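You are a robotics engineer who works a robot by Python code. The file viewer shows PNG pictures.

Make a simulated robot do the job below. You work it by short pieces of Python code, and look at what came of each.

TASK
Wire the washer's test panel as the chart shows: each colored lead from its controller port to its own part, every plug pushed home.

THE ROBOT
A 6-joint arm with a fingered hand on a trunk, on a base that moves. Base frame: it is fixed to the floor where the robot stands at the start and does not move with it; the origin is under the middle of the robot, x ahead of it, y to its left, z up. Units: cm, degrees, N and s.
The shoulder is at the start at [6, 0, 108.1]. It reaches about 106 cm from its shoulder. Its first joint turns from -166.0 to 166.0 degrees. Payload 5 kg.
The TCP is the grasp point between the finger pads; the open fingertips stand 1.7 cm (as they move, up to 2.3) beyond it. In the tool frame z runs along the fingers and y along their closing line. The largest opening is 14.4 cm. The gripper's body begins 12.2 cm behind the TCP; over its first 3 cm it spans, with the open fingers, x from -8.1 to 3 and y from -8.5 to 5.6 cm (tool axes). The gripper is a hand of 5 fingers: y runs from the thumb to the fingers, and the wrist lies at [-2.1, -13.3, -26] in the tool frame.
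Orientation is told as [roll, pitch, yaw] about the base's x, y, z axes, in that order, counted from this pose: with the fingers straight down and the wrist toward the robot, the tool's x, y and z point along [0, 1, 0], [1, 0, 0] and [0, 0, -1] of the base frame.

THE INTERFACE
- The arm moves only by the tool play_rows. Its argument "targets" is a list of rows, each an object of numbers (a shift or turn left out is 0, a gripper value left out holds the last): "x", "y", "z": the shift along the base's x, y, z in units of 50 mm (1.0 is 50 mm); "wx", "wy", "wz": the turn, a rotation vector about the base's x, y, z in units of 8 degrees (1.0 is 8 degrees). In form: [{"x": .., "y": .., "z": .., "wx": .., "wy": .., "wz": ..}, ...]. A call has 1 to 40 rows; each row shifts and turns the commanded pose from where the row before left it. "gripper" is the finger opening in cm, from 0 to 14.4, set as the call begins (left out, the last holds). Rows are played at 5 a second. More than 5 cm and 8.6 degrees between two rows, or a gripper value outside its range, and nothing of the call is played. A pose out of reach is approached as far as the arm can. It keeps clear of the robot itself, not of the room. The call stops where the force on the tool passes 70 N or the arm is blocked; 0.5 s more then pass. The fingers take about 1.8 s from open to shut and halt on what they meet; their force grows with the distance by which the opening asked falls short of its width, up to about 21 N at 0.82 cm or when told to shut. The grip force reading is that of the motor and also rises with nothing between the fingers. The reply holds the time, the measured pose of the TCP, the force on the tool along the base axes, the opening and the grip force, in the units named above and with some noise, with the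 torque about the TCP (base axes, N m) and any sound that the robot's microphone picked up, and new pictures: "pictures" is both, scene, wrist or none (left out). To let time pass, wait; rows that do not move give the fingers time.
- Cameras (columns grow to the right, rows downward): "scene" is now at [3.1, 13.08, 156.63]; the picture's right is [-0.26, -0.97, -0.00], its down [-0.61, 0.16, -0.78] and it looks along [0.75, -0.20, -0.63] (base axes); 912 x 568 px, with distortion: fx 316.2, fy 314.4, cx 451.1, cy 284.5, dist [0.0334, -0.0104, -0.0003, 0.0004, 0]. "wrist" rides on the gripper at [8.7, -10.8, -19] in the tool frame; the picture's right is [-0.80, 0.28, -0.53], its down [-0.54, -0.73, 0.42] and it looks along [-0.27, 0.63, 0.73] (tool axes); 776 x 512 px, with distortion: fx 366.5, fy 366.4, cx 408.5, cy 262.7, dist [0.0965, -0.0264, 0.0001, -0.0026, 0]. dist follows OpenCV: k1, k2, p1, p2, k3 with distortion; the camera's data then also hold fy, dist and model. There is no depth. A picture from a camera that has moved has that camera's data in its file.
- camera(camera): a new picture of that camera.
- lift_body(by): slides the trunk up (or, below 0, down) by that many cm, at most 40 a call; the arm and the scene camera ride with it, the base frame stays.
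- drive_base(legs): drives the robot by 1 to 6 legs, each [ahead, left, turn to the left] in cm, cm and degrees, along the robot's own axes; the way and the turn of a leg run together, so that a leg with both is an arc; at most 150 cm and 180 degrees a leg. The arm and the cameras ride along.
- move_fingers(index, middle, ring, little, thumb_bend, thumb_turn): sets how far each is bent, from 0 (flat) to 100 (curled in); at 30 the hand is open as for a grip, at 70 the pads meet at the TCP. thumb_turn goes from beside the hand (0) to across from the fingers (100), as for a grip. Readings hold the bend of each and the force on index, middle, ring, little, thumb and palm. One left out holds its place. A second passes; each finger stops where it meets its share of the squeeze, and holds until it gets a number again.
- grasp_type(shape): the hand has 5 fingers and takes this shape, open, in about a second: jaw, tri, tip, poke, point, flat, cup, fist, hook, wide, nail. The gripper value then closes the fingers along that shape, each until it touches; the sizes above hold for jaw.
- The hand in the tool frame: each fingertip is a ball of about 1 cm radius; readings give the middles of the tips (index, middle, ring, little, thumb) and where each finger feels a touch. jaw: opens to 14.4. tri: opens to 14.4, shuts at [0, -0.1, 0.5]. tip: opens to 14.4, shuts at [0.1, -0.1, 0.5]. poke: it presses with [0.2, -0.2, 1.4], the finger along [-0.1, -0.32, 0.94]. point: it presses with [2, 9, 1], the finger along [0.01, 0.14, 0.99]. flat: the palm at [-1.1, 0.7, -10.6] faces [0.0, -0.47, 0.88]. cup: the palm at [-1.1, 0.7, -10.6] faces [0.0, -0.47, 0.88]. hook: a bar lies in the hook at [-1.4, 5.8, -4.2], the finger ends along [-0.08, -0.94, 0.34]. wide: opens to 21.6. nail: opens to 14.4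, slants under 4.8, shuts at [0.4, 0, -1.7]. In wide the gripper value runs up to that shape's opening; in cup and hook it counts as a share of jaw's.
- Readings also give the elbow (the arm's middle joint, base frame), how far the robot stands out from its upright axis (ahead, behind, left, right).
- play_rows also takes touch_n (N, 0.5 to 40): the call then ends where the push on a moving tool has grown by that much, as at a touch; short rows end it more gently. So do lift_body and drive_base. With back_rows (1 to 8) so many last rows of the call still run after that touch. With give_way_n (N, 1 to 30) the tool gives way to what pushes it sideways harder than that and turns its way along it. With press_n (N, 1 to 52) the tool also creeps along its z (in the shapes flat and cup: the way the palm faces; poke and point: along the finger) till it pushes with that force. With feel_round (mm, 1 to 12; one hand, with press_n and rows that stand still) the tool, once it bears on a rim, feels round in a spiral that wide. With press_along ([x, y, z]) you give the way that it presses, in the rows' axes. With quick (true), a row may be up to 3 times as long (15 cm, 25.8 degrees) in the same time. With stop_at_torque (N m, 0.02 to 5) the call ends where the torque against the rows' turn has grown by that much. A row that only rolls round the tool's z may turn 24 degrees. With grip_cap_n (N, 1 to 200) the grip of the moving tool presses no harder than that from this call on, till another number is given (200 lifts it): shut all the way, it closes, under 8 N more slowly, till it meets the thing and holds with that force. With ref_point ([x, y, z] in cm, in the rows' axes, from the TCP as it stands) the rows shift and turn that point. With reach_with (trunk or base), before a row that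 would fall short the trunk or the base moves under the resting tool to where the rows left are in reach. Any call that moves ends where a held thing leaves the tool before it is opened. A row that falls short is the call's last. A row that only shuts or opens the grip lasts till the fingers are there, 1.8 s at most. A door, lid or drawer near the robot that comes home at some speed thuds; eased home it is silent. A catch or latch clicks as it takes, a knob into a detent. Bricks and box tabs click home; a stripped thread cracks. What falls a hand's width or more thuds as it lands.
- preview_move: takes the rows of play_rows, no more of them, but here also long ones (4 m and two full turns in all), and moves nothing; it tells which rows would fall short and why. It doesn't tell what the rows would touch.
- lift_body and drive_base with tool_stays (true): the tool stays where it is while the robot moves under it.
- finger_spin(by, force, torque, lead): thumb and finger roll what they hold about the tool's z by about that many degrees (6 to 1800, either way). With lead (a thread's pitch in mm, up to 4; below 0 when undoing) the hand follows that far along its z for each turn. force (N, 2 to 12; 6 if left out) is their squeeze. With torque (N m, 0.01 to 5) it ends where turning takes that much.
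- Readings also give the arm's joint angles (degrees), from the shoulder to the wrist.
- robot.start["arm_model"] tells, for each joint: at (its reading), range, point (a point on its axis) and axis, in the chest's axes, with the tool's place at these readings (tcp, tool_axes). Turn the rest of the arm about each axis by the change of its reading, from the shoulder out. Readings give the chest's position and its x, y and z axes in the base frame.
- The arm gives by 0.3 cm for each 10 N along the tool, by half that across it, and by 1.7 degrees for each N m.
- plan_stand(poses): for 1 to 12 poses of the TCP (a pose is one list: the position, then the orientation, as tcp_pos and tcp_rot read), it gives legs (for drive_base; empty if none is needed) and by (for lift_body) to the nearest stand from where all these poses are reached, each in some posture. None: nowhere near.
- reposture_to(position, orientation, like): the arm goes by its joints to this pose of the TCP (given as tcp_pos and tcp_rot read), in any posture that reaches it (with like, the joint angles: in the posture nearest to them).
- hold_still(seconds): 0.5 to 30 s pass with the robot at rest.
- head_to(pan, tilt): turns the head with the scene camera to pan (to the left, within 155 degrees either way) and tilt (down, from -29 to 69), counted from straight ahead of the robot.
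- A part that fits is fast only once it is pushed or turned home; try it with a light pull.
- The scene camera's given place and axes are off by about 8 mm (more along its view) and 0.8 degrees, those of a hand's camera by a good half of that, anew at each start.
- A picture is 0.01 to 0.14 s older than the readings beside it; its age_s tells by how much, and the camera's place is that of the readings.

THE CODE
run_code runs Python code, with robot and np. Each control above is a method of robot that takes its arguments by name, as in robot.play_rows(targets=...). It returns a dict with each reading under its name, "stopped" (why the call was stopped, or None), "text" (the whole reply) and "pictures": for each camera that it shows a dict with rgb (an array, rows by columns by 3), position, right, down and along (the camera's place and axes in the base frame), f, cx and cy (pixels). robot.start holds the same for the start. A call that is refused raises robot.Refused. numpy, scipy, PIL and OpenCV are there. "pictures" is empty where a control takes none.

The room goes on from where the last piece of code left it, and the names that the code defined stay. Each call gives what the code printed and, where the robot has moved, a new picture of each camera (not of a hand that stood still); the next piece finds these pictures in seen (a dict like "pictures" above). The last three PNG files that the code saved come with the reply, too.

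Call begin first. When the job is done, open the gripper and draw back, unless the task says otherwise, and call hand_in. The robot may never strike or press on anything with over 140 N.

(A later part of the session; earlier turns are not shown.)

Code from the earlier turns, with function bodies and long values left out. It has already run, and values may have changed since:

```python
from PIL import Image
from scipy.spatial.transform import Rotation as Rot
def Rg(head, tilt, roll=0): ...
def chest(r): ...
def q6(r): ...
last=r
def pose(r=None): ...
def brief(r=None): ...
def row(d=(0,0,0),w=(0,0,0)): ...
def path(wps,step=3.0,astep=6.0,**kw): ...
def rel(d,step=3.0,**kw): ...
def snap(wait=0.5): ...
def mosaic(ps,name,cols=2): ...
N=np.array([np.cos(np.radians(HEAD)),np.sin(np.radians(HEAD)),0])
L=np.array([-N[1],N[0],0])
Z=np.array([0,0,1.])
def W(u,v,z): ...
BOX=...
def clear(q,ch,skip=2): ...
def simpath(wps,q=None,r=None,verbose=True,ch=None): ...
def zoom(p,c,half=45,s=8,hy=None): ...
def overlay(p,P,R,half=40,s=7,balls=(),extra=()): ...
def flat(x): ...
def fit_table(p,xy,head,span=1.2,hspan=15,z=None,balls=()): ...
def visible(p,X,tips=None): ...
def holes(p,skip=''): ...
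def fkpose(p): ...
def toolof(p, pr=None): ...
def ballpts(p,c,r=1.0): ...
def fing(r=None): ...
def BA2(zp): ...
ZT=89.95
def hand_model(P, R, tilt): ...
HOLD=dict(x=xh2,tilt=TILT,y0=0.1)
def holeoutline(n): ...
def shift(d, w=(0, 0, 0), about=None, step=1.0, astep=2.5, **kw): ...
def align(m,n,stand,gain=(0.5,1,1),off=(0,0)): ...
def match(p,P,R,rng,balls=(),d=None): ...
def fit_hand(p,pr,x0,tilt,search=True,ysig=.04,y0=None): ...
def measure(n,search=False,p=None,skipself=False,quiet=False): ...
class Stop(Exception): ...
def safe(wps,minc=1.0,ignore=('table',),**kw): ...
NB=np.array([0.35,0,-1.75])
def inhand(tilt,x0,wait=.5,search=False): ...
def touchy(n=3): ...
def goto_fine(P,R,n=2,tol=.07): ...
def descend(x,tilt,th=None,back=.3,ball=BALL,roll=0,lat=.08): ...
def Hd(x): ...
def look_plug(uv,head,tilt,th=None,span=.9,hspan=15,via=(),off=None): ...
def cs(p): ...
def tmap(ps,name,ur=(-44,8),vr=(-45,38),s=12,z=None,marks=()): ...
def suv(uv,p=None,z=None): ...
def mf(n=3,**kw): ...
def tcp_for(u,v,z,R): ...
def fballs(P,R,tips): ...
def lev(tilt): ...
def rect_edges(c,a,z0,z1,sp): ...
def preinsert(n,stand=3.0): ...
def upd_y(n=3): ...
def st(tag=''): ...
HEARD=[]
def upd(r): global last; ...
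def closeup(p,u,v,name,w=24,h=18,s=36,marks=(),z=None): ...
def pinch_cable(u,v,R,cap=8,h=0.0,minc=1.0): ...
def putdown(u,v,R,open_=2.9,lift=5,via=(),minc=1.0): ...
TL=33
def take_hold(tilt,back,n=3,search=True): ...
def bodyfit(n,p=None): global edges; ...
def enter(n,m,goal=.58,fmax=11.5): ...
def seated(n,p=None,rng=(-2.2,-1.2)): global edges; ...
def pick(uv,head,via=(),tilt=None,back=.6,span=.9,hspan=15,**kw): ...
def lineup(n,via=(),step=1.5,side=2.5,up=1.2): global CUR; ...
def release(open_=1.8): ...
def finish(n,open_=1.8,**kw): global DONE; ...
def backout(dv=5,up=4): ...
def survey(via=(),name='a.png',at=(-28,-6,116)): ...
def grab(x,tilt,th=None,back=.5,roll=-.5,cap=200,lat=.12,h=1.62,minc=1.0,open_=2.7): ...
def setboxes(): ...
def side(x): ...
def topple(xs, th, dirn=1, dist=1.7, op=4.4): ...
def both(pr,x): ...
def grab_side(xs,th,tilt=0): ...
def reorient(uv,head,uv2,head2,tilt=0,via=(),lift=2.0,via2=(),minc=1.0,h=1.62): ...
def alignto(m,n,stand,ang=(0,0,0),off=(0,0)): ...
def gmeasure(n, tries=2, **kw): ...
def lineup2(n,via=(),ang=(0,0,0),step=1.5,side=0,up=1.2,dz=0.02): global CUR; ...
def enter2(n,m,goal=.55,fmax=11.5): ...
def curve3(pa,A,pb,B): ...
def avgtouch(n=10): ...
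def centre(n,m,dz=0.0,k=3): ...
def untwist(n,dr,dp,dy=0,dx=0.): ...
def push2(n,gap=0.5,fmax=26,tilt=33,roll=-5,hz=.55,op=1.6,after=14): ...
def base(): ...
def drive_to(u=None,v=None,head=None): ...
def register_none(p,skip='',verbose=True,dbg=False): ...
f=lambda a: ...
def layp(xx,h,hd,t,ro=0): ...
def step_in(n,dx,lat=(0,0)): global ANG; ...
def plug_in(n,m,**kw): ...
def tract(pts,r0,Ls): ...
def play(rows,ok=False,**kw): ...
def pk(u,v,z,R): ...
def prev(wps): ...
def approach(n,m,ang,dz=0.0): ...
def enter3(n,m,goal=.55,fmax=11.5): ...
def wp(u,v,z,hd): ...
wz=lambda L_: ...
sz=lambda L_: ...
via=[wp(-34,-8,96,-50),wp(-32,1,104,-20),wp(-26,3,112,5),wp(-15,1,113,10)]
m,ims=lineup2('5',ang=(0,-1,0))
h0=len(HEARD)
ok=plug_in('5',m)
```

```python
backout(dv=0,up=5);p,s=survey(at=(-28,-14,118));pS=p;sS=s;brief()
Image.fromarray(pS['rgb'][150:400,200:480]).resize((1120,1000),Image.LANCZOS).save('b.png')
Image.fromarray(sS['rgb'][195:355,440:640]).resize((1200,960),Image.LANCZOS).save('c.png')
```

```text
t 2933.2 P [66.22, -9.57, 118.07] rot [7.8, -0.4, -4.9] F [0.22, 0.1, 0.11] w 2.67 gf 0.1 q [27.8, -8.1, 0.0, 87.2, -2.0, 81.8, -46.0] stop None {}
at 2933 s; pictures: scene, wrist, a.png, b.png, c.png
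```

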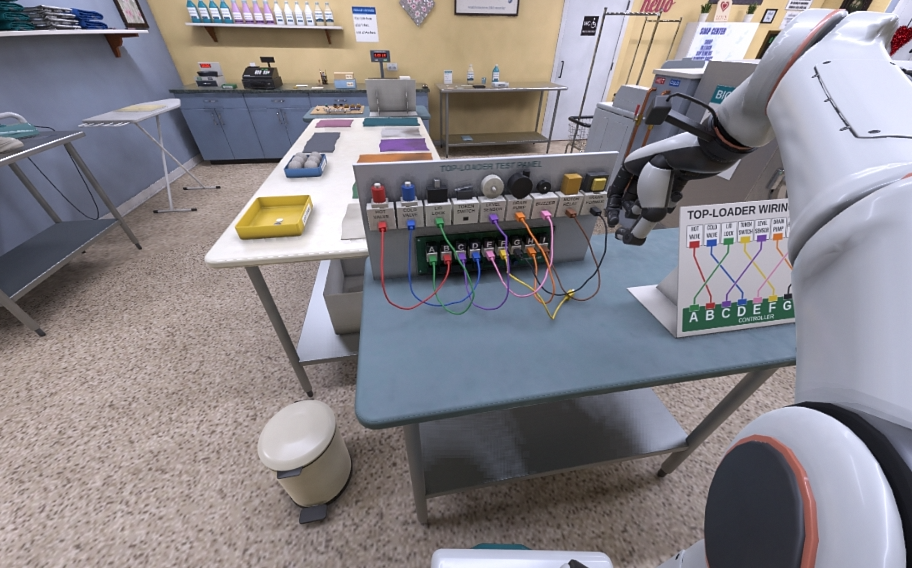

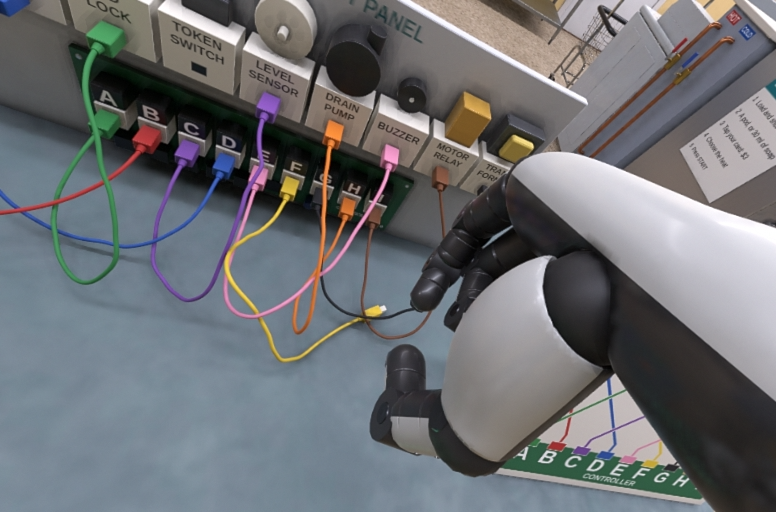

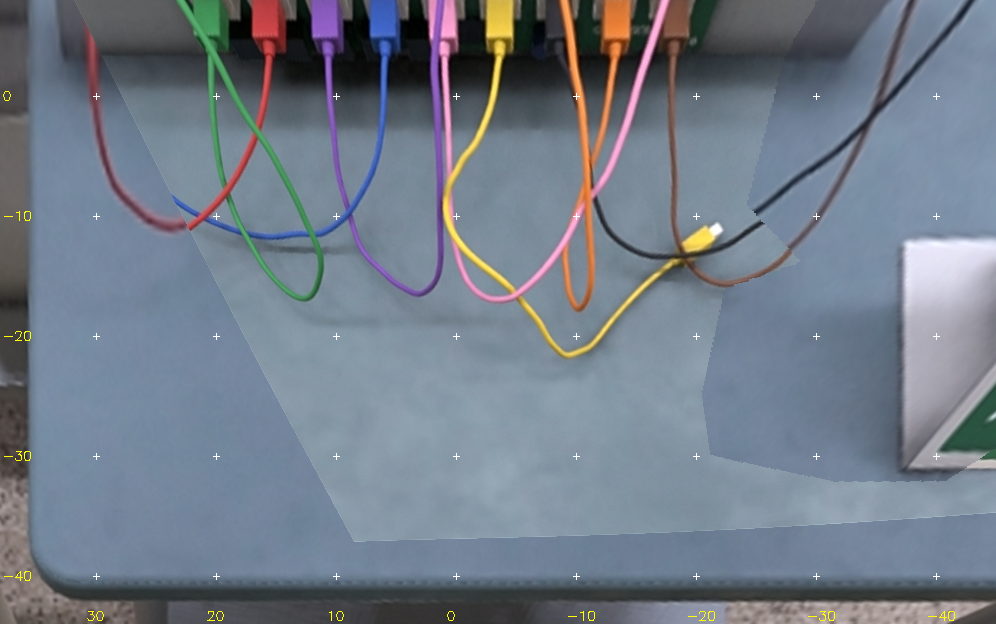

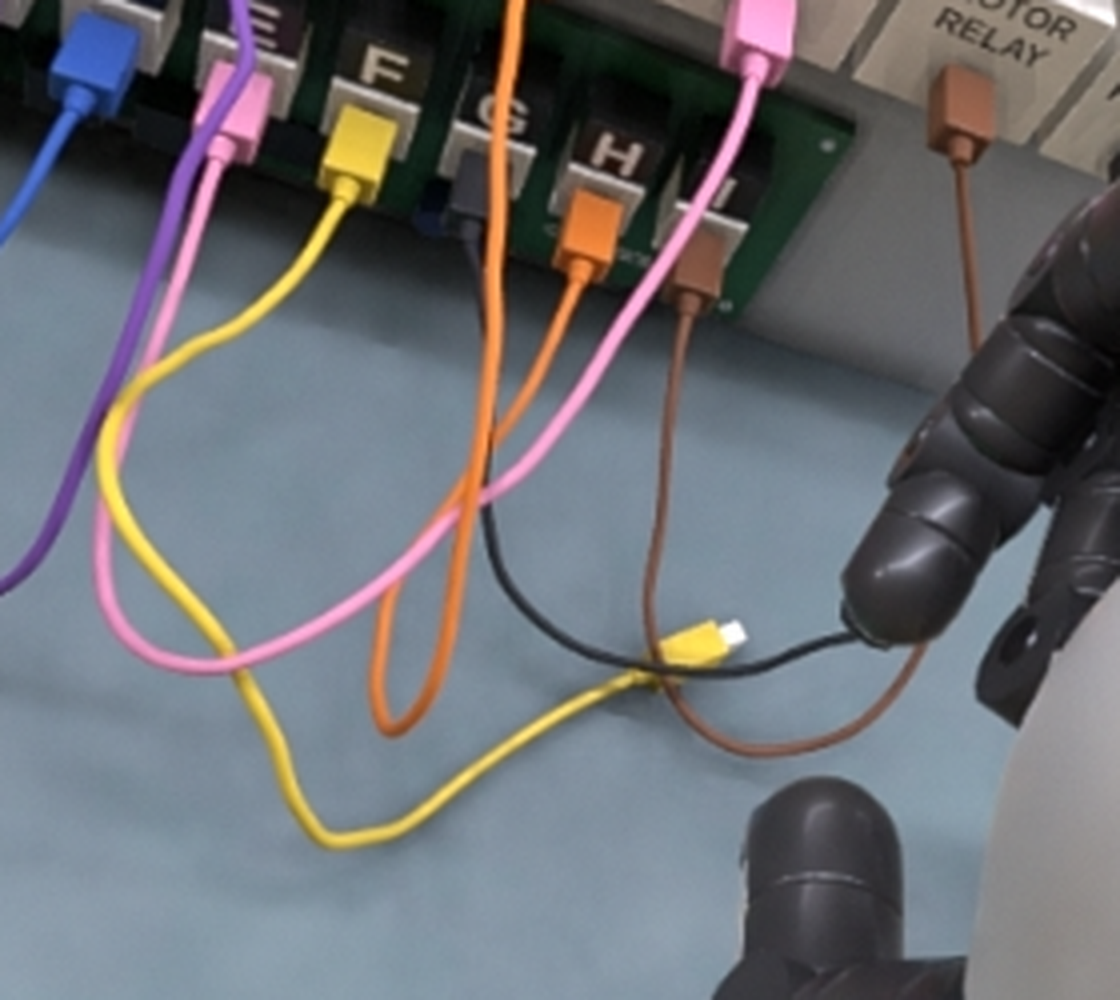

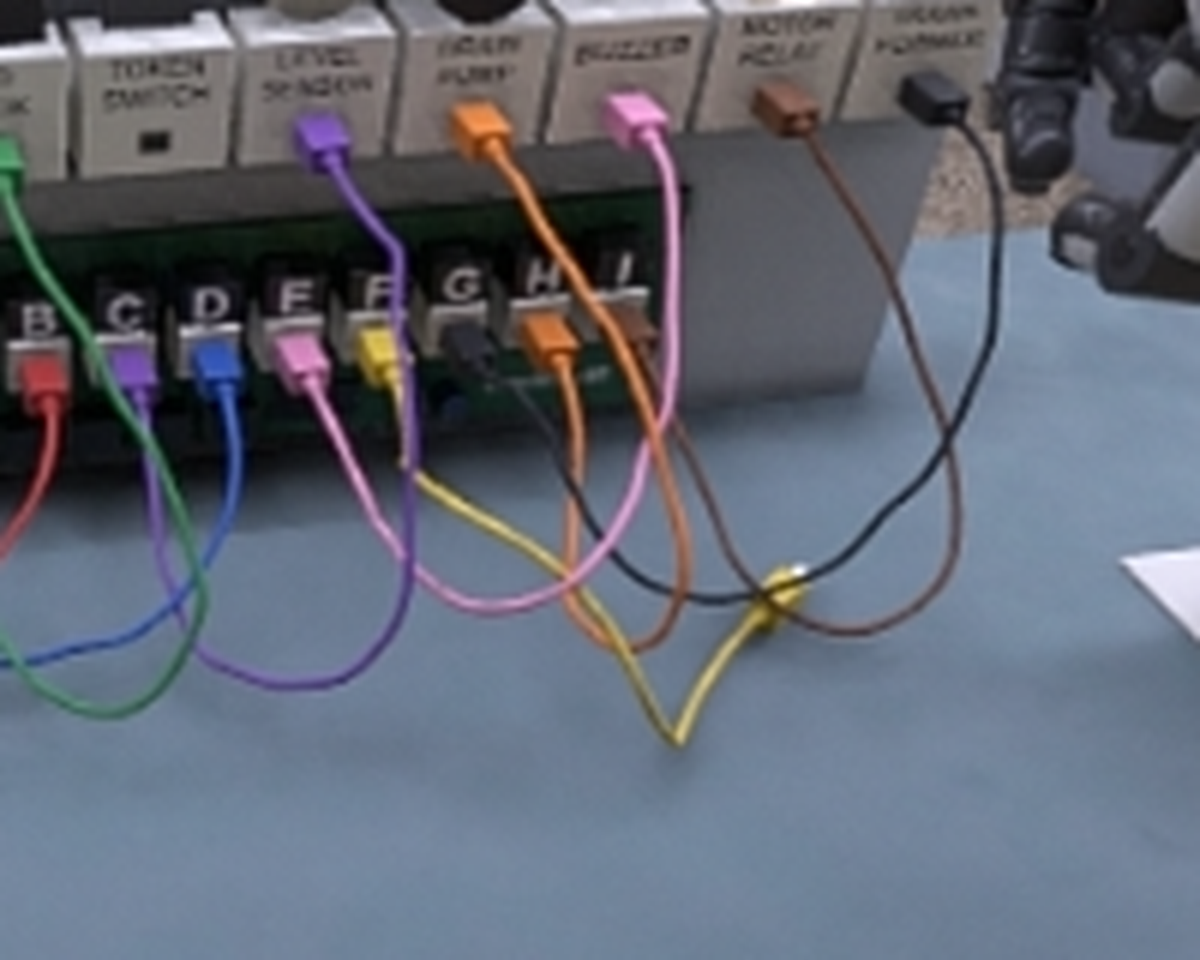

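```python
R=Rg(112,0,-6)
w=[(tcp_for(-30,-17,104,R),R),(tcp_for(-28,-17.5,94.5,R),R),(tcp_for(-21.5,-16.0,ZT+2.9,R),R)]
simpath(w+[(tcp_for(-18.3,-13.6,ZT+1.3,R),R)])
if prev(w+[(tcp_for(-18.3,-13.6,ZT+1.3,R),R),(tcp_for(-37,-8,ZT+1.3,R),R)]):
    safe(w,step=1.5,astep=4,gripper=1.6,touch_n=3);p=snap();closeup(p,-19,-12,'b.png',w=24,h=18,s=30,z=ZT+.25);brief()
```

```text
sim [-29.75 -17.3  102.26] [ 38.  -5. 108.  23.  71. -96.] err 0.00 jump 11 {}
  sim [-27.75 -17.8   92.76] [  36.    1.  115.   34.   59. -102.] err 0.00 jump 11 {'table': (3.1, 'h2')}
  sim [-21.25 -16.3   91.11] [ 29.   8. 109.  36.  52. -96.] err 0.00 jump 11 {'table': (1.4, 'h2')}
  sim [-18.05 -13.9   89.51] [ 24.  10. 109.  38.  47. -93.] err 0.00 jump 11 {'table': (-0.2, 'h2')}
 preview 12 every row is in reach
t 2947.3 P [73.28, -11.09, 91.05] rot [0.6, -5.6, 21.8] F [-0.25, 0.0, 0.04] w 1.64 gf 0.2 q [29.0, 7.9, 0.0, 109.3, 35.2, 52.3, -95.3] stop None {}
at 2947 s; pictures: scene, wrist, b.png
```

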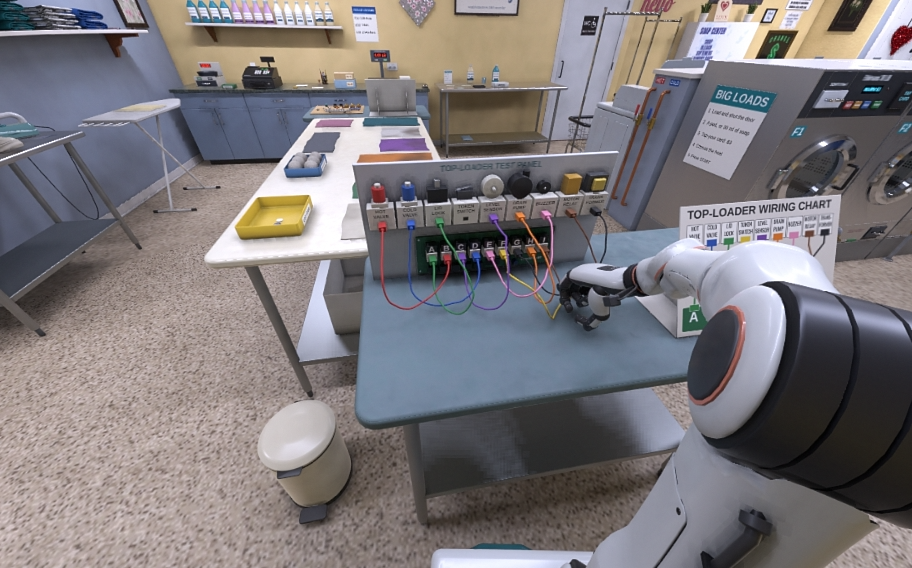

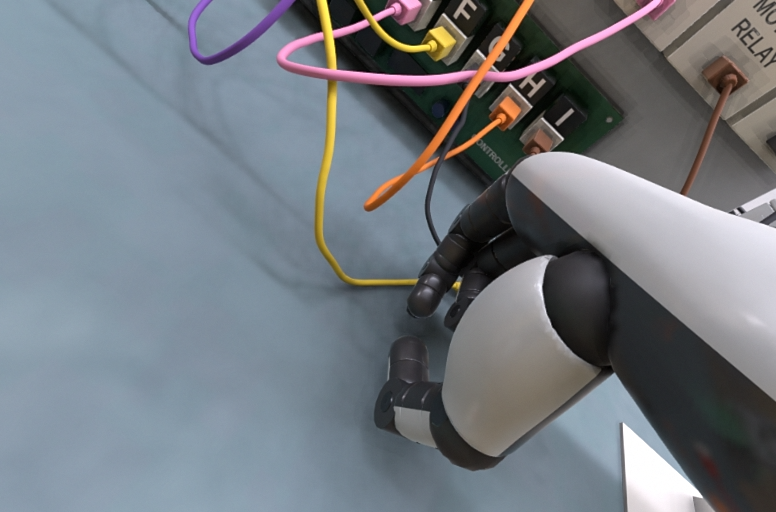

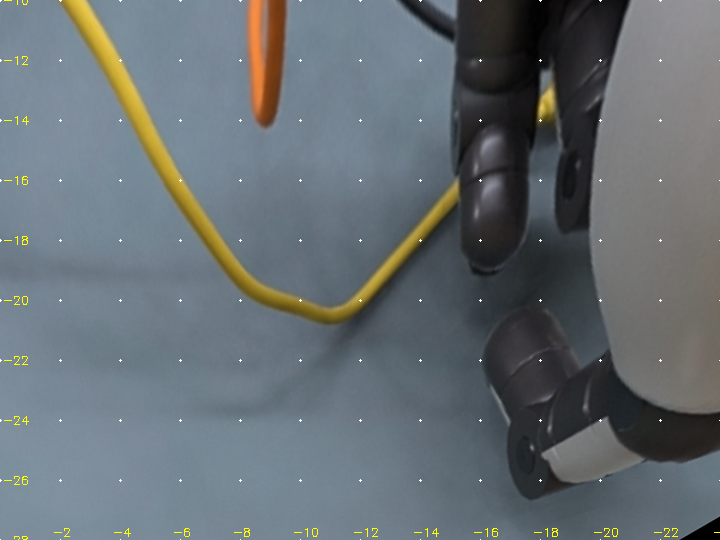

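```python
R=Rg(118,0,-5)
safe([(tcp_for(-18.7,-13.3,ZT+2.9,R),R)],step=.6,astep=2,touch_n=3,gripper=1.8);print(mf(),last.get('touch'));p=snap();im0=zoom(p,(410,315),60,4)
r=rel([0,0,-1.9],step=.12,touch_n=2.0);F=mf();print(F,last.get('touch'),(pose()[0]+pose()[1]@NB)[2]-ZT);p=snap();im1=zoom(p,(410,315),60,4)
mosaic([im0,im1],'a.png',2);brief()
```

```text
[-0.03  0.34  0.3 ] None
[-0.28  0.51  1.68] [None, None, None, None, [0.36, -2.14, -0.65]] 1.352113021680836
t 2955.7 P [75.34, -7.55, 89.56] rot [-0.2, -5.0, 28.2] F [0.01, 0.26, 1.78] w 1.77 gf 0.1 q [24.8, 11.4, 0.0, 106.9, 35.4, 52.6, -98.2] stop None {}
at 2956 s; pictures: scene, wrist, a.png
```

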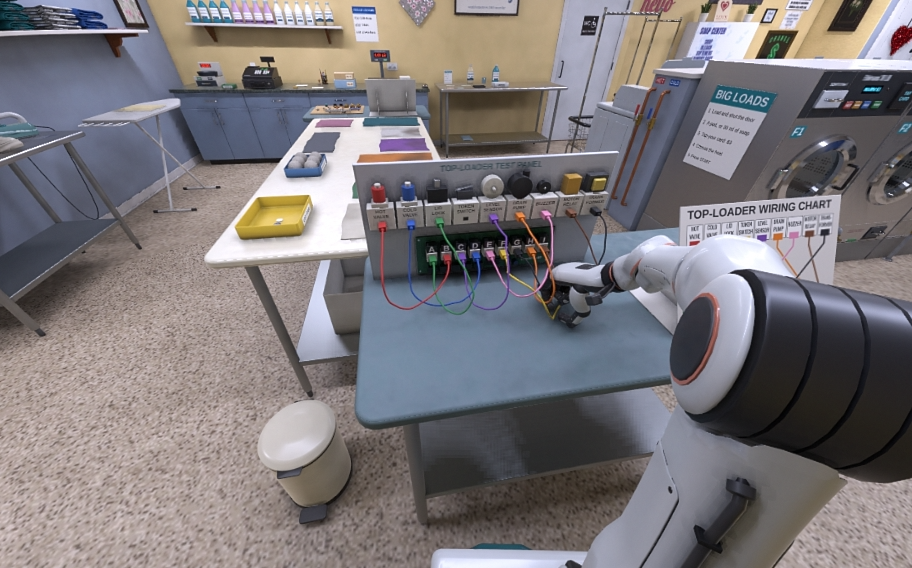

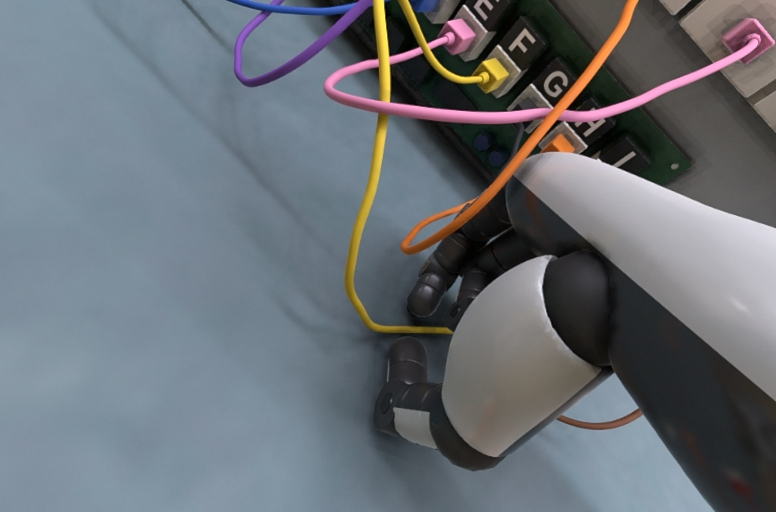

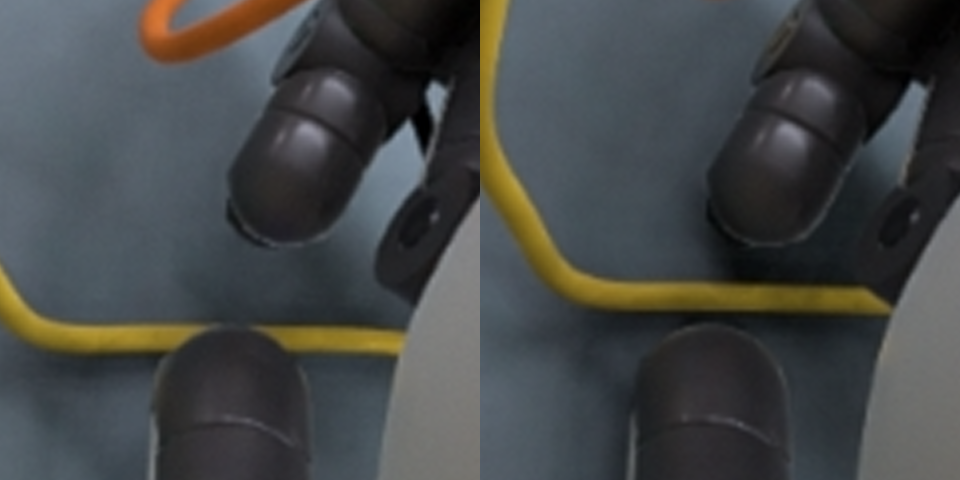

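```python
play([row()]*6,gripper=0,grip_cap_n=8,press_n=2);brief();fing()
play([row(-.3*N-.1*L)]*10+[row(-.4*N-.05*L)]*12,press_n=1.5);brief();fing();p=snap();closeup(p,-24,-14,'b.png',w=24,h=18,s=30,z=ZT+.25)
```

```text
t 2958.6 P [75.33, -7.54, 89.55] rot [-0.1, -5.1, 28.2] F [0.44, 0.11, 1.8] w 0.01 gf 8.3 q [24.8, 11.4, 0.0, 107.0, 35.6, 52.6, -98.3] stop None {}
   ff [2.2, 0.0, 0.0, 0.0, 0.1, 0.0] touch [[0.99, 0.12, -0.54], None, None, None, None] tips [0.49, 0.69, -1.46] [0.31, -0.9, -1.73]
t 2963.5 P [67.93, -10.49, 89.57] rot [-0.2, -5.1, 28.1] F [0.9, 0.1, 3.3] w 0.01 gf 8.0 q [32.4, 3.7, 0.0, 116.4, 35.7, 57.3, -107.4] stop None {}
   ff [2.6, 0.0, 0.1, 0.0, 0.1, 0.0] touch [[0.94, 0.17, -0.54], None, None, None, None] tips [0.49, 0.69, -1.46] [0.31, -0.9, -1.73]
at 2964 s; pictures: scene, wrist, b.png
```

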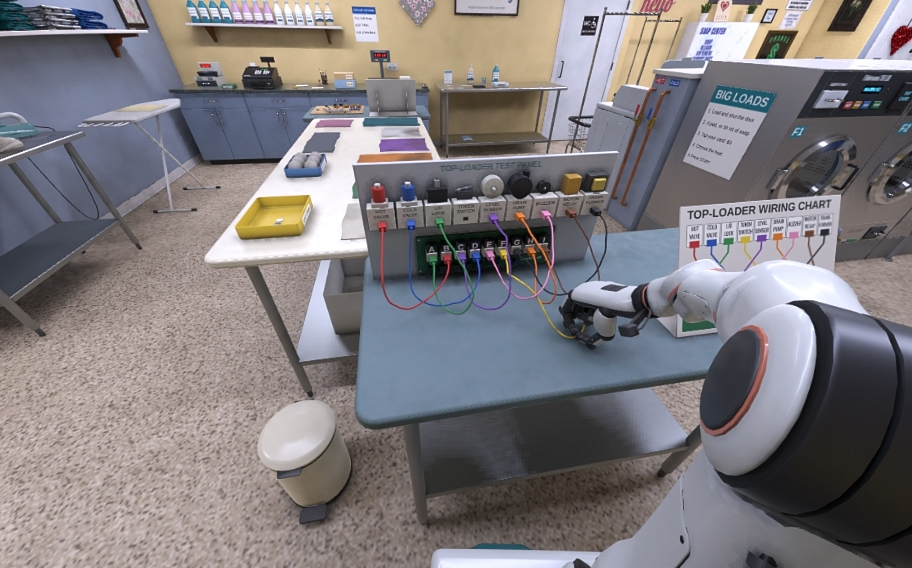

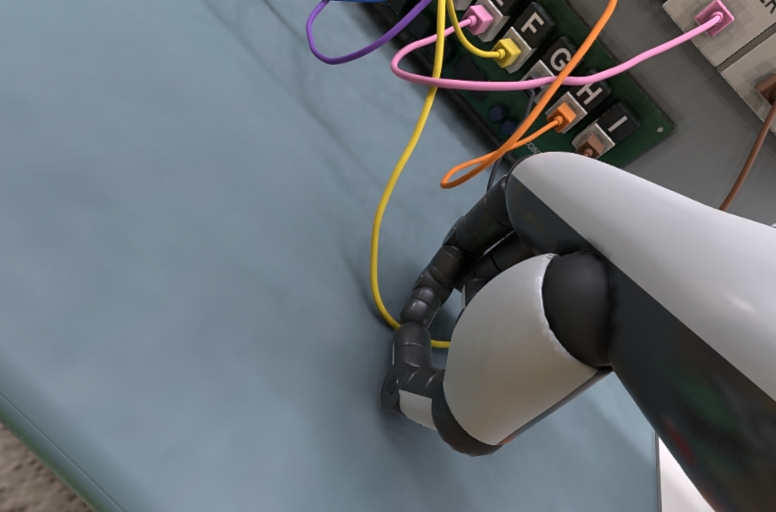

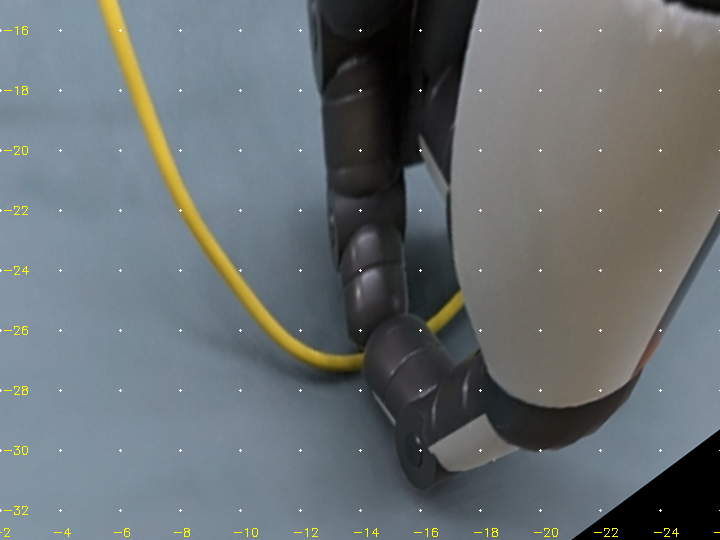

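```python
P,R=pose()
if prev([(P-10.5*N,R)]):
    play([row(-.42*N)]*25,press_n=1.2);brief();p=snap();closeup(p,-32,-14,'a.png',w=24,h=18,s=30,z=ZT+.25)
    play([row()]*3,gripper=1.8,grip_cap_n=200);rel([0,0,5],step=.8);rel(-7*L+2*N+4*Z,step=1.5);play([row()]*2,gripper=2.7);p=snap();closeup(p,-31,-16,'b.png',w=24,h=18,s=30)
```

```text
preview 2 every row is in reach
t 2969.4 P [57.86, -12.24, 89.54] rot [-0.2, -5.3, 28.0] F [5.2, 2.9, 2.5] w 0.01 gf 7.8 q [43.4, -7.0, 0.0, 128.0, 32.9, 65.4, -118.3] stop None {}
at 2977 s; pictures: scene, wrist, a.png, b.png
```

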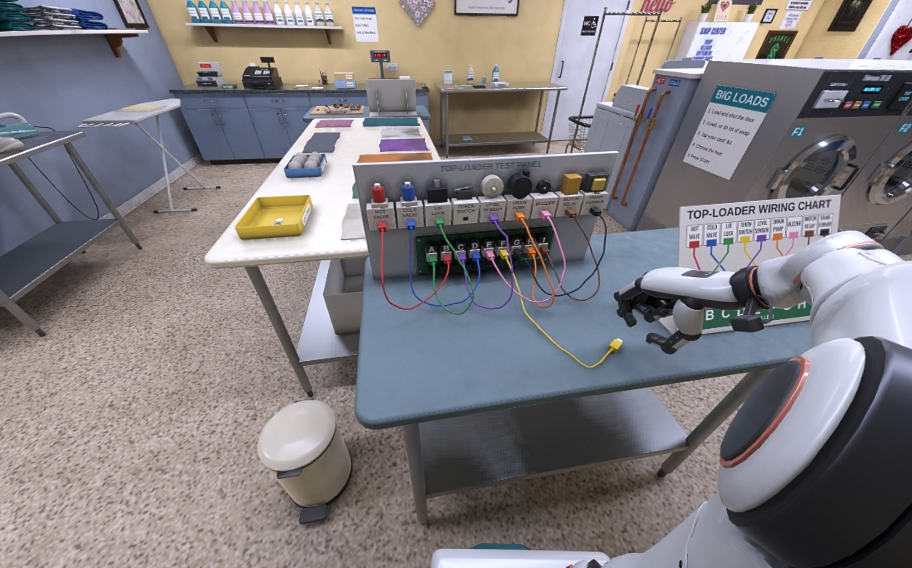

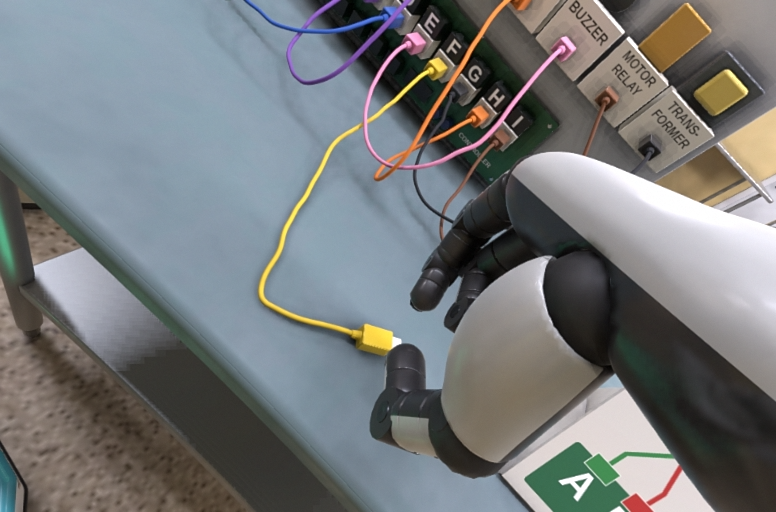

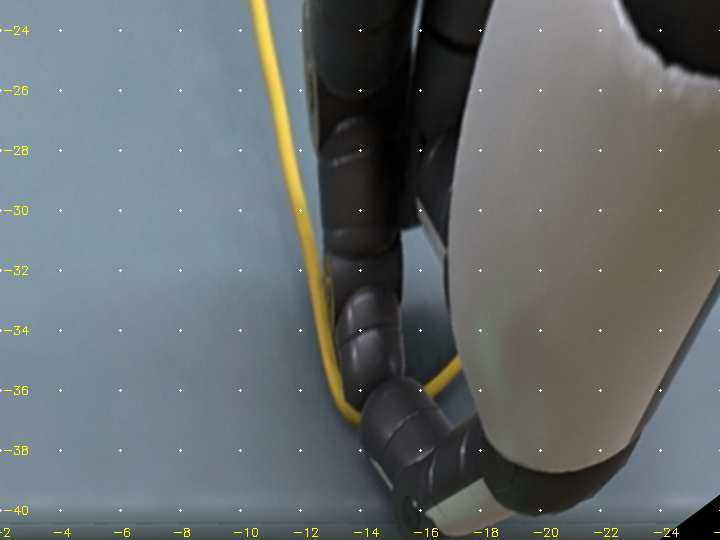

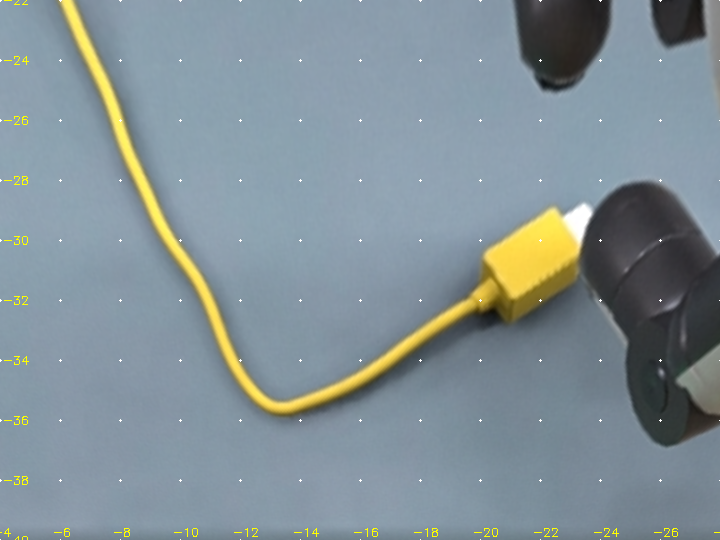

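```python
print(HEARD[-3:])
via=[(W(-31,-16,110),Rg(85,8)),(W(-32,-14,112),Rg(10,25)),(W(-33,-17,104),Rg(-35,TL))]
Rq=Rg(-48,TL);w=via+[(tcp_for(-31.5,-20,ZT+6,Rq),Rq),(tcp_for(-31.5,-21.2,ZT+1.7,Rq),Rq)]
simpath(w)
if prev(w):
    x=pick((-31.1,-21.6),-48,via=via,back=.7,h=1.62,span=1.1);brief()
```

```text
[(2629.3, ['heard: snap']), (2763.9, ['heard: snap']), (2914.8, ['heard: snap'])]
  sim [-31. -16. 110.] [ 33. -12. 102.   6.  72. -53.] err 0.00 jump 11 {}
  sim [-32. -14. 112.] [  7. -26. 115. -53.  72.  70.] err 0.00 jump 11 {}
  sim [-33. -17. 104.] [ -4. -10. 116. -78.  98. 121.] err 0.00 jump 11 {}
  sim [-31.15 -20.56  94.29] [ -0.   5. 114. -76.  95. 138.] err 0.00 jump 11 {}
  sim [-31.15 -21.76  89.99] [  1.   9. 116. -75.  88. 144.] err 0.00 jump 11 {'table': (0.8, 'h2')}
 preview 20 every row is in reach
plug [-31.27 -21.61  90.65] head -46.3 e 0.15
 down err [-0.08  0.14 -0.15] F [0.  0.2 0.2] None
 grip 21.0 1.2 [[0.34, 0.91, -1.25], [0.14, -0.88, -1.52]] F [-0.15, 0.15, 0.12]
 hold: contact [-0.55  0.    1.32] plug [ 0.12  0.01  0.88 -0.93 -0.89  2.3 ] e 0.12 gf 20.8
t 2997.8 P [64.28, -17.72, 91.82] rot [33.1, -0.6, -136.1] F [-0.36, 0.36, -0.31] w 1.2 gf 20.8 q [0.7, 6.2, 0.0, 116.2, -76.2, 89.8, 141.0] stop None {}
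at 2998 s; pictures: scene, wrist, a.png
```

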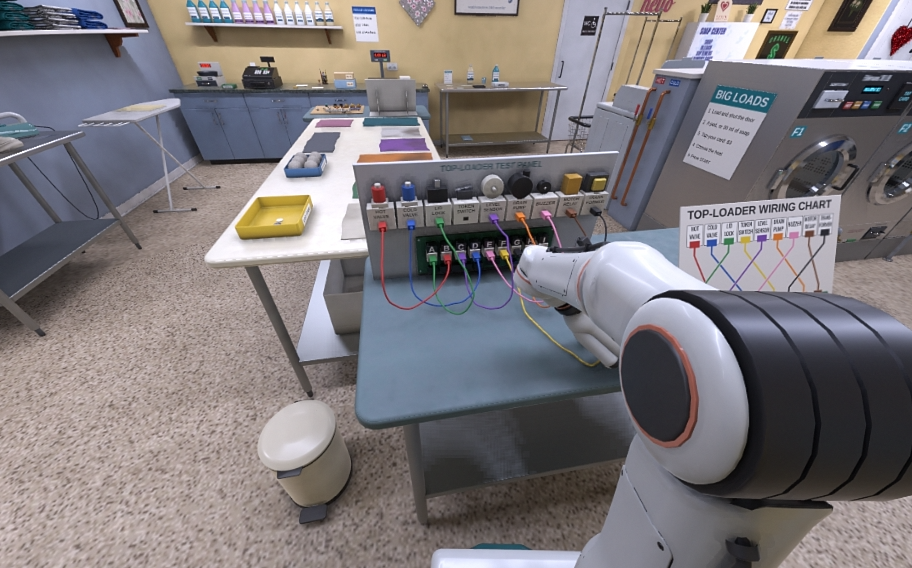

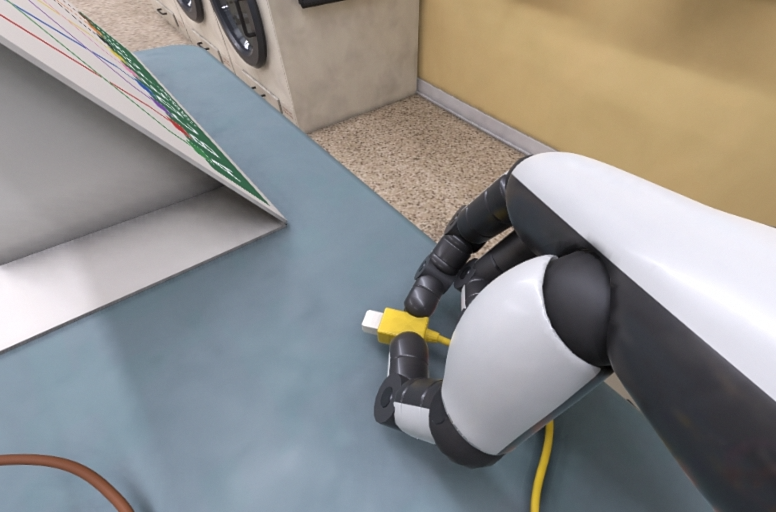

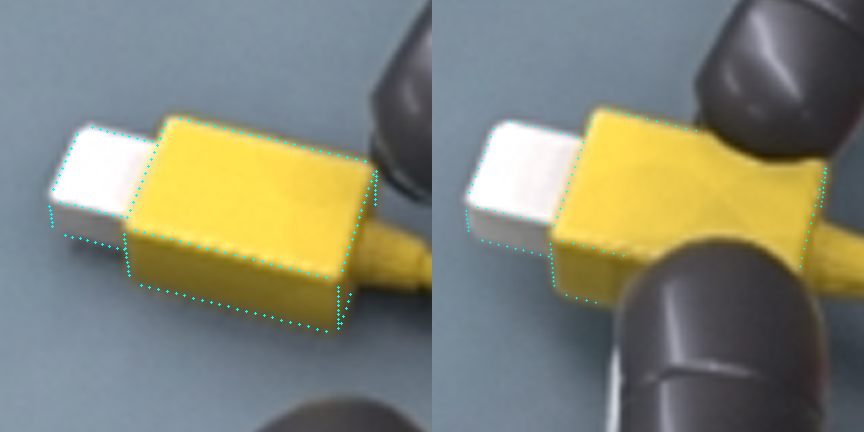

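```python
via=[wp(-34,-13,96,-35),wp(-34,-3,103,-10),wp(-28,4,112,8),wp(-15,7,113,10)]
simpath(via)
if prev(via):
    safe(via,step=1.2,astep=4,touch_n=5);brief();fing();p=snap()
```

```text
sim [-33.53 -13.47  94.34] [ -9.  -7. 127. -76.  90. 138.] err 0.00 jump 7 {'table': (4.0, 'h2')}
  sim [-33.38  -3.23 101.34] [-24. -24. 131. -77.  92. 121.] err 0.00 jump 7 {}
  sim [-27.34   3.98 110.34] [-29. -22. 117. -74.  90. 104.] err 0.00 jump 7 {}
  sim [-14.34   7.   111.34] [-27.  -2.  97. -72.  85. 103.] err 0.00 jump 7 {}
 preview 11 every row is in reach
t 3018.2 P [75.94, 13.43, 111.54] rot [33.0, 0.1, -80.3] F [0.9, -0.6, -0.5] w 1.18 gf 20.9 q [-26.9, -1.6, 0.0, 96.6, -72.3, 86.2, 102.9] stop None {}
   ff [18.3, 0.1, 0.0, 0.1, 18.4, 0.0] touch [[0.25, 0.82, -1.34], None, None, None, [0.38, -1.05, -1.52]] tips [0.52, 1.58, -1.63] [0.46, -1.84, -1.77]
at 3019 s; pictures: scene, wrist
```

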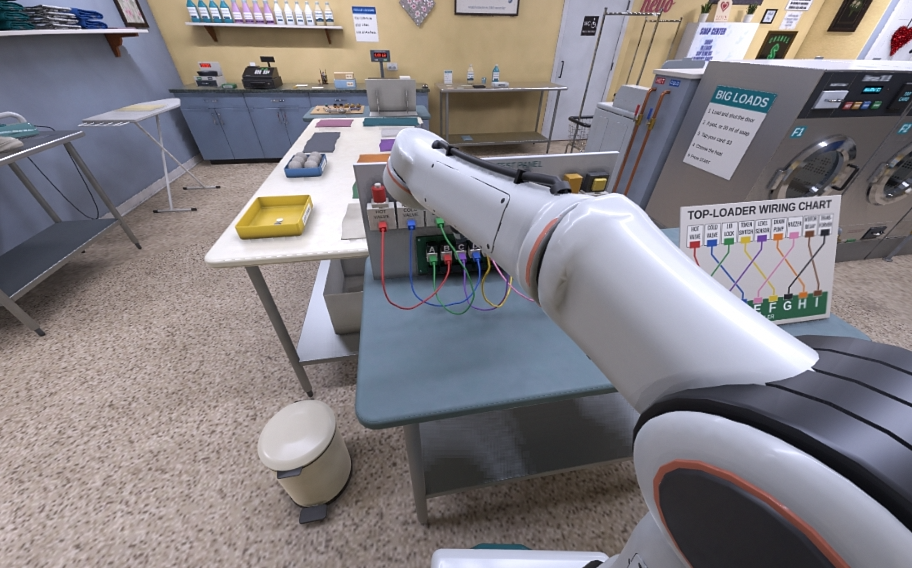

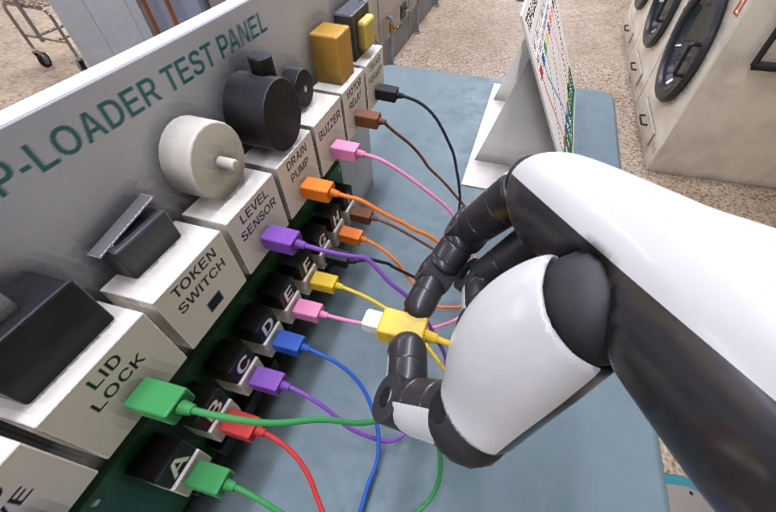

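```python
CUR='4';ign=('table',)+tuple(k for k in BOX if k.startswith('plug'))
P1,R1=preinsert('4',2.5);R1=Rot.from_rotvec(np.radians(2)*N).as_matrix()@R1
path([(P1-3*N+1.5*Z,R1),(P1+.8*Z,R1)],step=1.0,astep=3,touch_n=4);brief();upd_y(4);m=measure('4',search=True);fing();print(clear(q6(last),chest(last))[:3]);mosaic([m['im']],'a.png',1)
```

```text
t 3023.0 P [84.95, 14.69, 109.17] rot [31.9, 2.2, -82.0] F [-0.6, -0.1, -0.5] w 1.16 gf 21.2 q [-23.3, 14.1, 0.0, 80.0, -69.1, 85.3, 100.7] stop None {}
  meas 4 tip [-2.53 -0.23  0.6 ] rpy [ 0.5  0.5 -0.2] hand [ 0.16  0.01  0.85 -1.61 -0.43  1.85] e 0.28  gf 21.3 F [-0.   0.3 -0.2]
   ff [17.6, 0.1, 0.0, 0.0, 17.7, 0.0] touch [[0.34, 0.92, -1.3], None, None, None, [0.27, -0.93, -1.49]] tips [0.52, 1.58, -1.63] [0.46, -1.83, -1.78]
[(1.1, 'plug3', 'h2'), (3.0, 'plug5', 'h5'), (4.4, 'parts', 'h2')]
at 3026 s; pictures: scene, wrist, a.png
```

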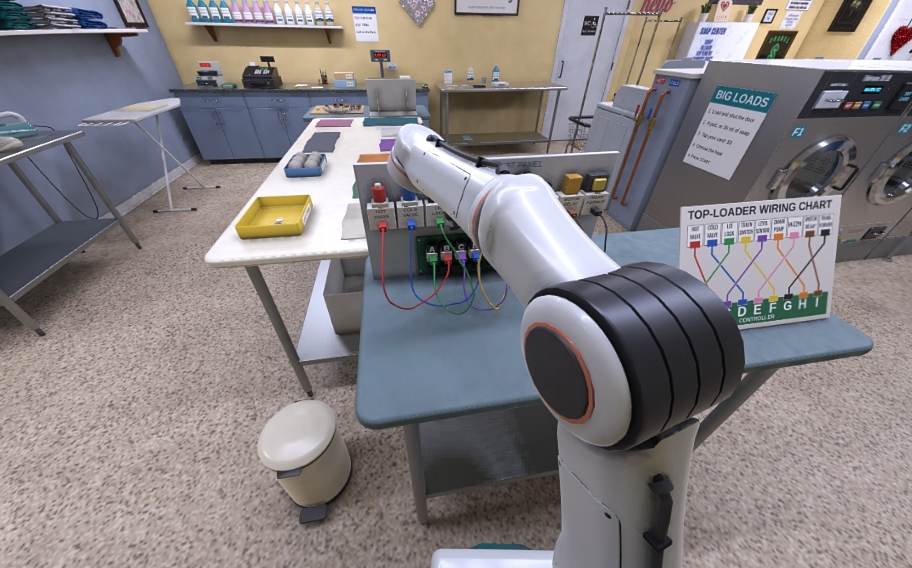

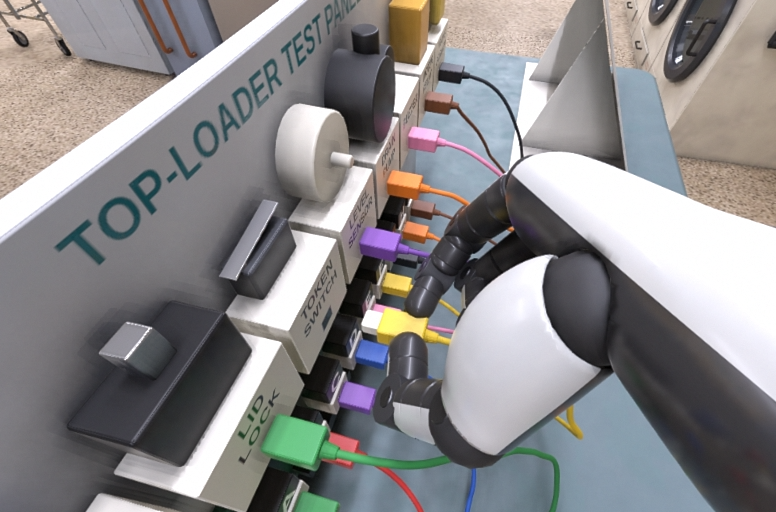

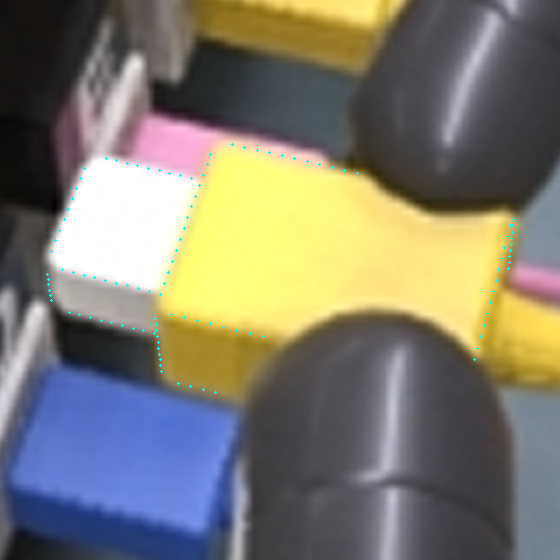

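```python
a=np.array([2.,0,0])
alignto(m,'4',1.2,a,off=(0,.15));m=gmeasure('4');fing()
if np.linalg.norm(last['mean force'])<3:
    alignto(m,'4',.4,a+(m['ang']-a)*np.array([.6,.4,.4]));y=HOLD['y0'];upd_y(3);HOLD['y0']=(y+2*HOLD['y0'])/3;m=gmeasure('4');fing()
    if np.linalg.norm(last['mean force'])<3: m=centre('4',m,dz=.02)
print(clear(q6(last),chest(last))[:2]);mosaic([m['im']],'a.png',1)
```

```text
meas 4 tip [-1.08 -0.02  0.18] rpy [ 1.9 -0.2 -0.2] hand [ 0.16  0.01  0.85 -1.78 -0.68  1.8 ] e 0.22  gf 21.2 F [0.  0.1 0.1]
   ff [17.6, 0.0, 0.1, 0.0, 17.6, 0.0] touch [[0.24, 0.87, -1.28], None, None, None, [0.27, -0.96, -1.46]] tips [0.52, 1.58, -1.63] [0.46, -1.83, -1.78]
  meas 4 tip [-0.5  -0.02 -0.03] rpy [ 2.2  0.4 -0.4] hand [ 0.16  0.    0.83 -1.39 -0.17  1.61] e 0.19  gf 21.4 F [-0.3 -0.1 -0.6]
   ff [17.6, 0.0, 0.1, 0.0, 17.7, 0.0] touch [[0.33, 0.91, -1.29], None, None, None, [0.29, -0.92, -1.49]] tips [0.52, 1.58, -1.63] [0.46, -1.83, -1.78]
  meas 4 tip [-0.46  0.07  0.1 ] rpy [ 2.1  0.1 -0.5] hand [ 0.16  0.    0.82 -1.47 -0.44  1.53] e 0.30  gf 20.4 F [-0.5 -0.1 -0.3]
  meas 4 tip [-0.45 -0.08  0.01] rpy [ 1.8  0.4 -0.4] hand [ 0.16  0.    0.83 -1.86 -0.12  1.56] e 0.29  gf 21.2 F [-0.4  0.3 -0.1]
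  meas 4 tip [-0.39  0.   -0.04] rpy [ 2.4  0.1 -0.5] hand [ 0.16  0.    0.82 -1.3  -0.47  1.53] e 0.31  gf 21.0 F [-0.4  0.1 -0.6]
[(-0.5, 'plug3', 'h2'), (1.7, 'plug5', 'h6')]
at 3033 s; pictures: scene, wrist, a.png
```

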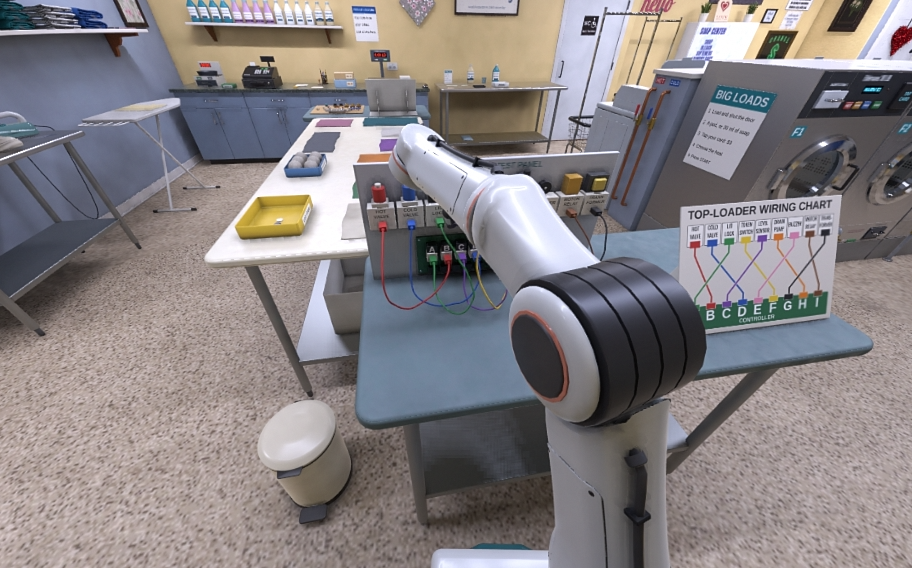

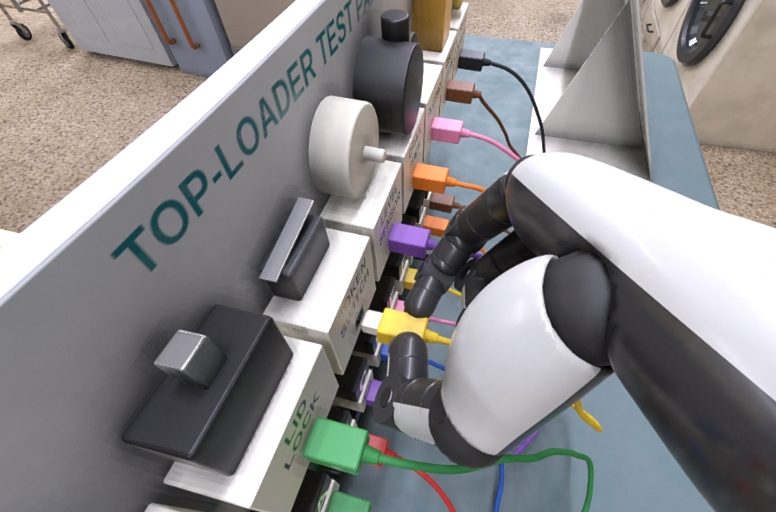

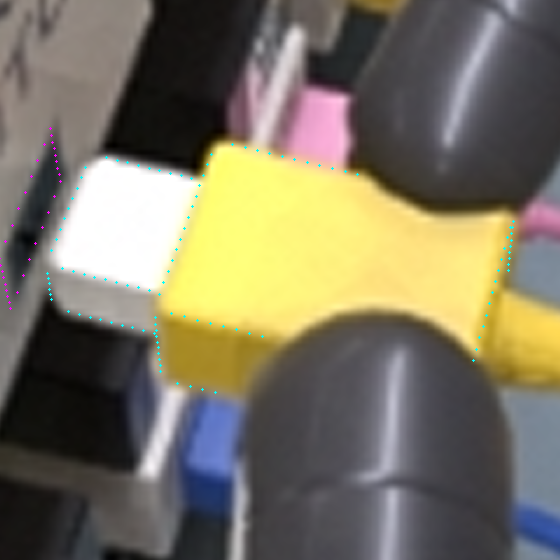

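```python
h0=len(HEARD);ok=plug_in('4',m,open_=1.7,roll=-2,hz=.5);print(ok,HEARD[h0:]);brief()
```

```text
in [-0.26  0.08 -0.03] [ 2.  0. -1.] F [-0.2 -0.3 -0.2] hand [0.16 0.   0.82] 17.6 17.6
  in [-0.13  0.06 -0.08] [ 2.  0. -1.] F [ 0.1 -0.2 -0.2] hand [0.16 0.   0.82] 17.6 17.6
  in [ 0.01 -0.09 -0.02] [ 2.  0. -1.] F [-0.2 -0.3 -0.2] hand [0.16 0.01 0.83] 17.6 17.6
  in [ 0.11 -0.03  0.07] [ 2. -0. -1.] F [-1.1 -0.6 -0.8] hand [0.16 0.01 0.84] 17.9 17.0
  in [ 0.17 -0.02  0.1 ] [ 2.  0. -0.] F [-3.7 -1.3 -0.8] hand [0.11 0.01 0.82] 18.2 16.3
  in [ 0.18 -0.02  0.09] [1. 1. 1.] F [-5.3 -1.4 -0.4] hand [0.07 0.01 0.78] 18.2 17.1
  in [ 0.25 -0.07  0.03] [ 1.  2. -0.] F [-6.9 -1.   0.4] hand [-0.03  0.01  0.74] 20.7 19.7
  in [ 0.26 -0.03  0.11] [1. 2. 0.] F [-9.4 -0.7  1. ] hand [-0.05  0.01  0.74] 20.5 20.0
  in [ 0.31 -0.04  0.11] [1. 2. 0.] F [-11.6  -0.2   0.9] hand [-0.06  0.01  0.74] 20.7 19.8
False [ 0.31 -0.04  0.11]
   ff [20.7, 0.0, 0.1, 0.1, 19.8, 0.0] touch [[0.05, 0.8, -1.22], None, None, None, [0.14, -1.04, -1.59]] tips [0.46, 1.6, -1.6] [0.45, -1.79, -1.9]
False []
t 3047.6 P [88.06, 15.49, 108.85] rot [32.6, 3.6, -81.9] F [-11.41, -2.24, 0.89] w 1.34 gf 21.0 q [-22.3, 19.1, 0.0, 73.8, -67.4, 84.7, 99.9] stop None {}
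at 3048 s; pictures: scene, wrist, a.png
```

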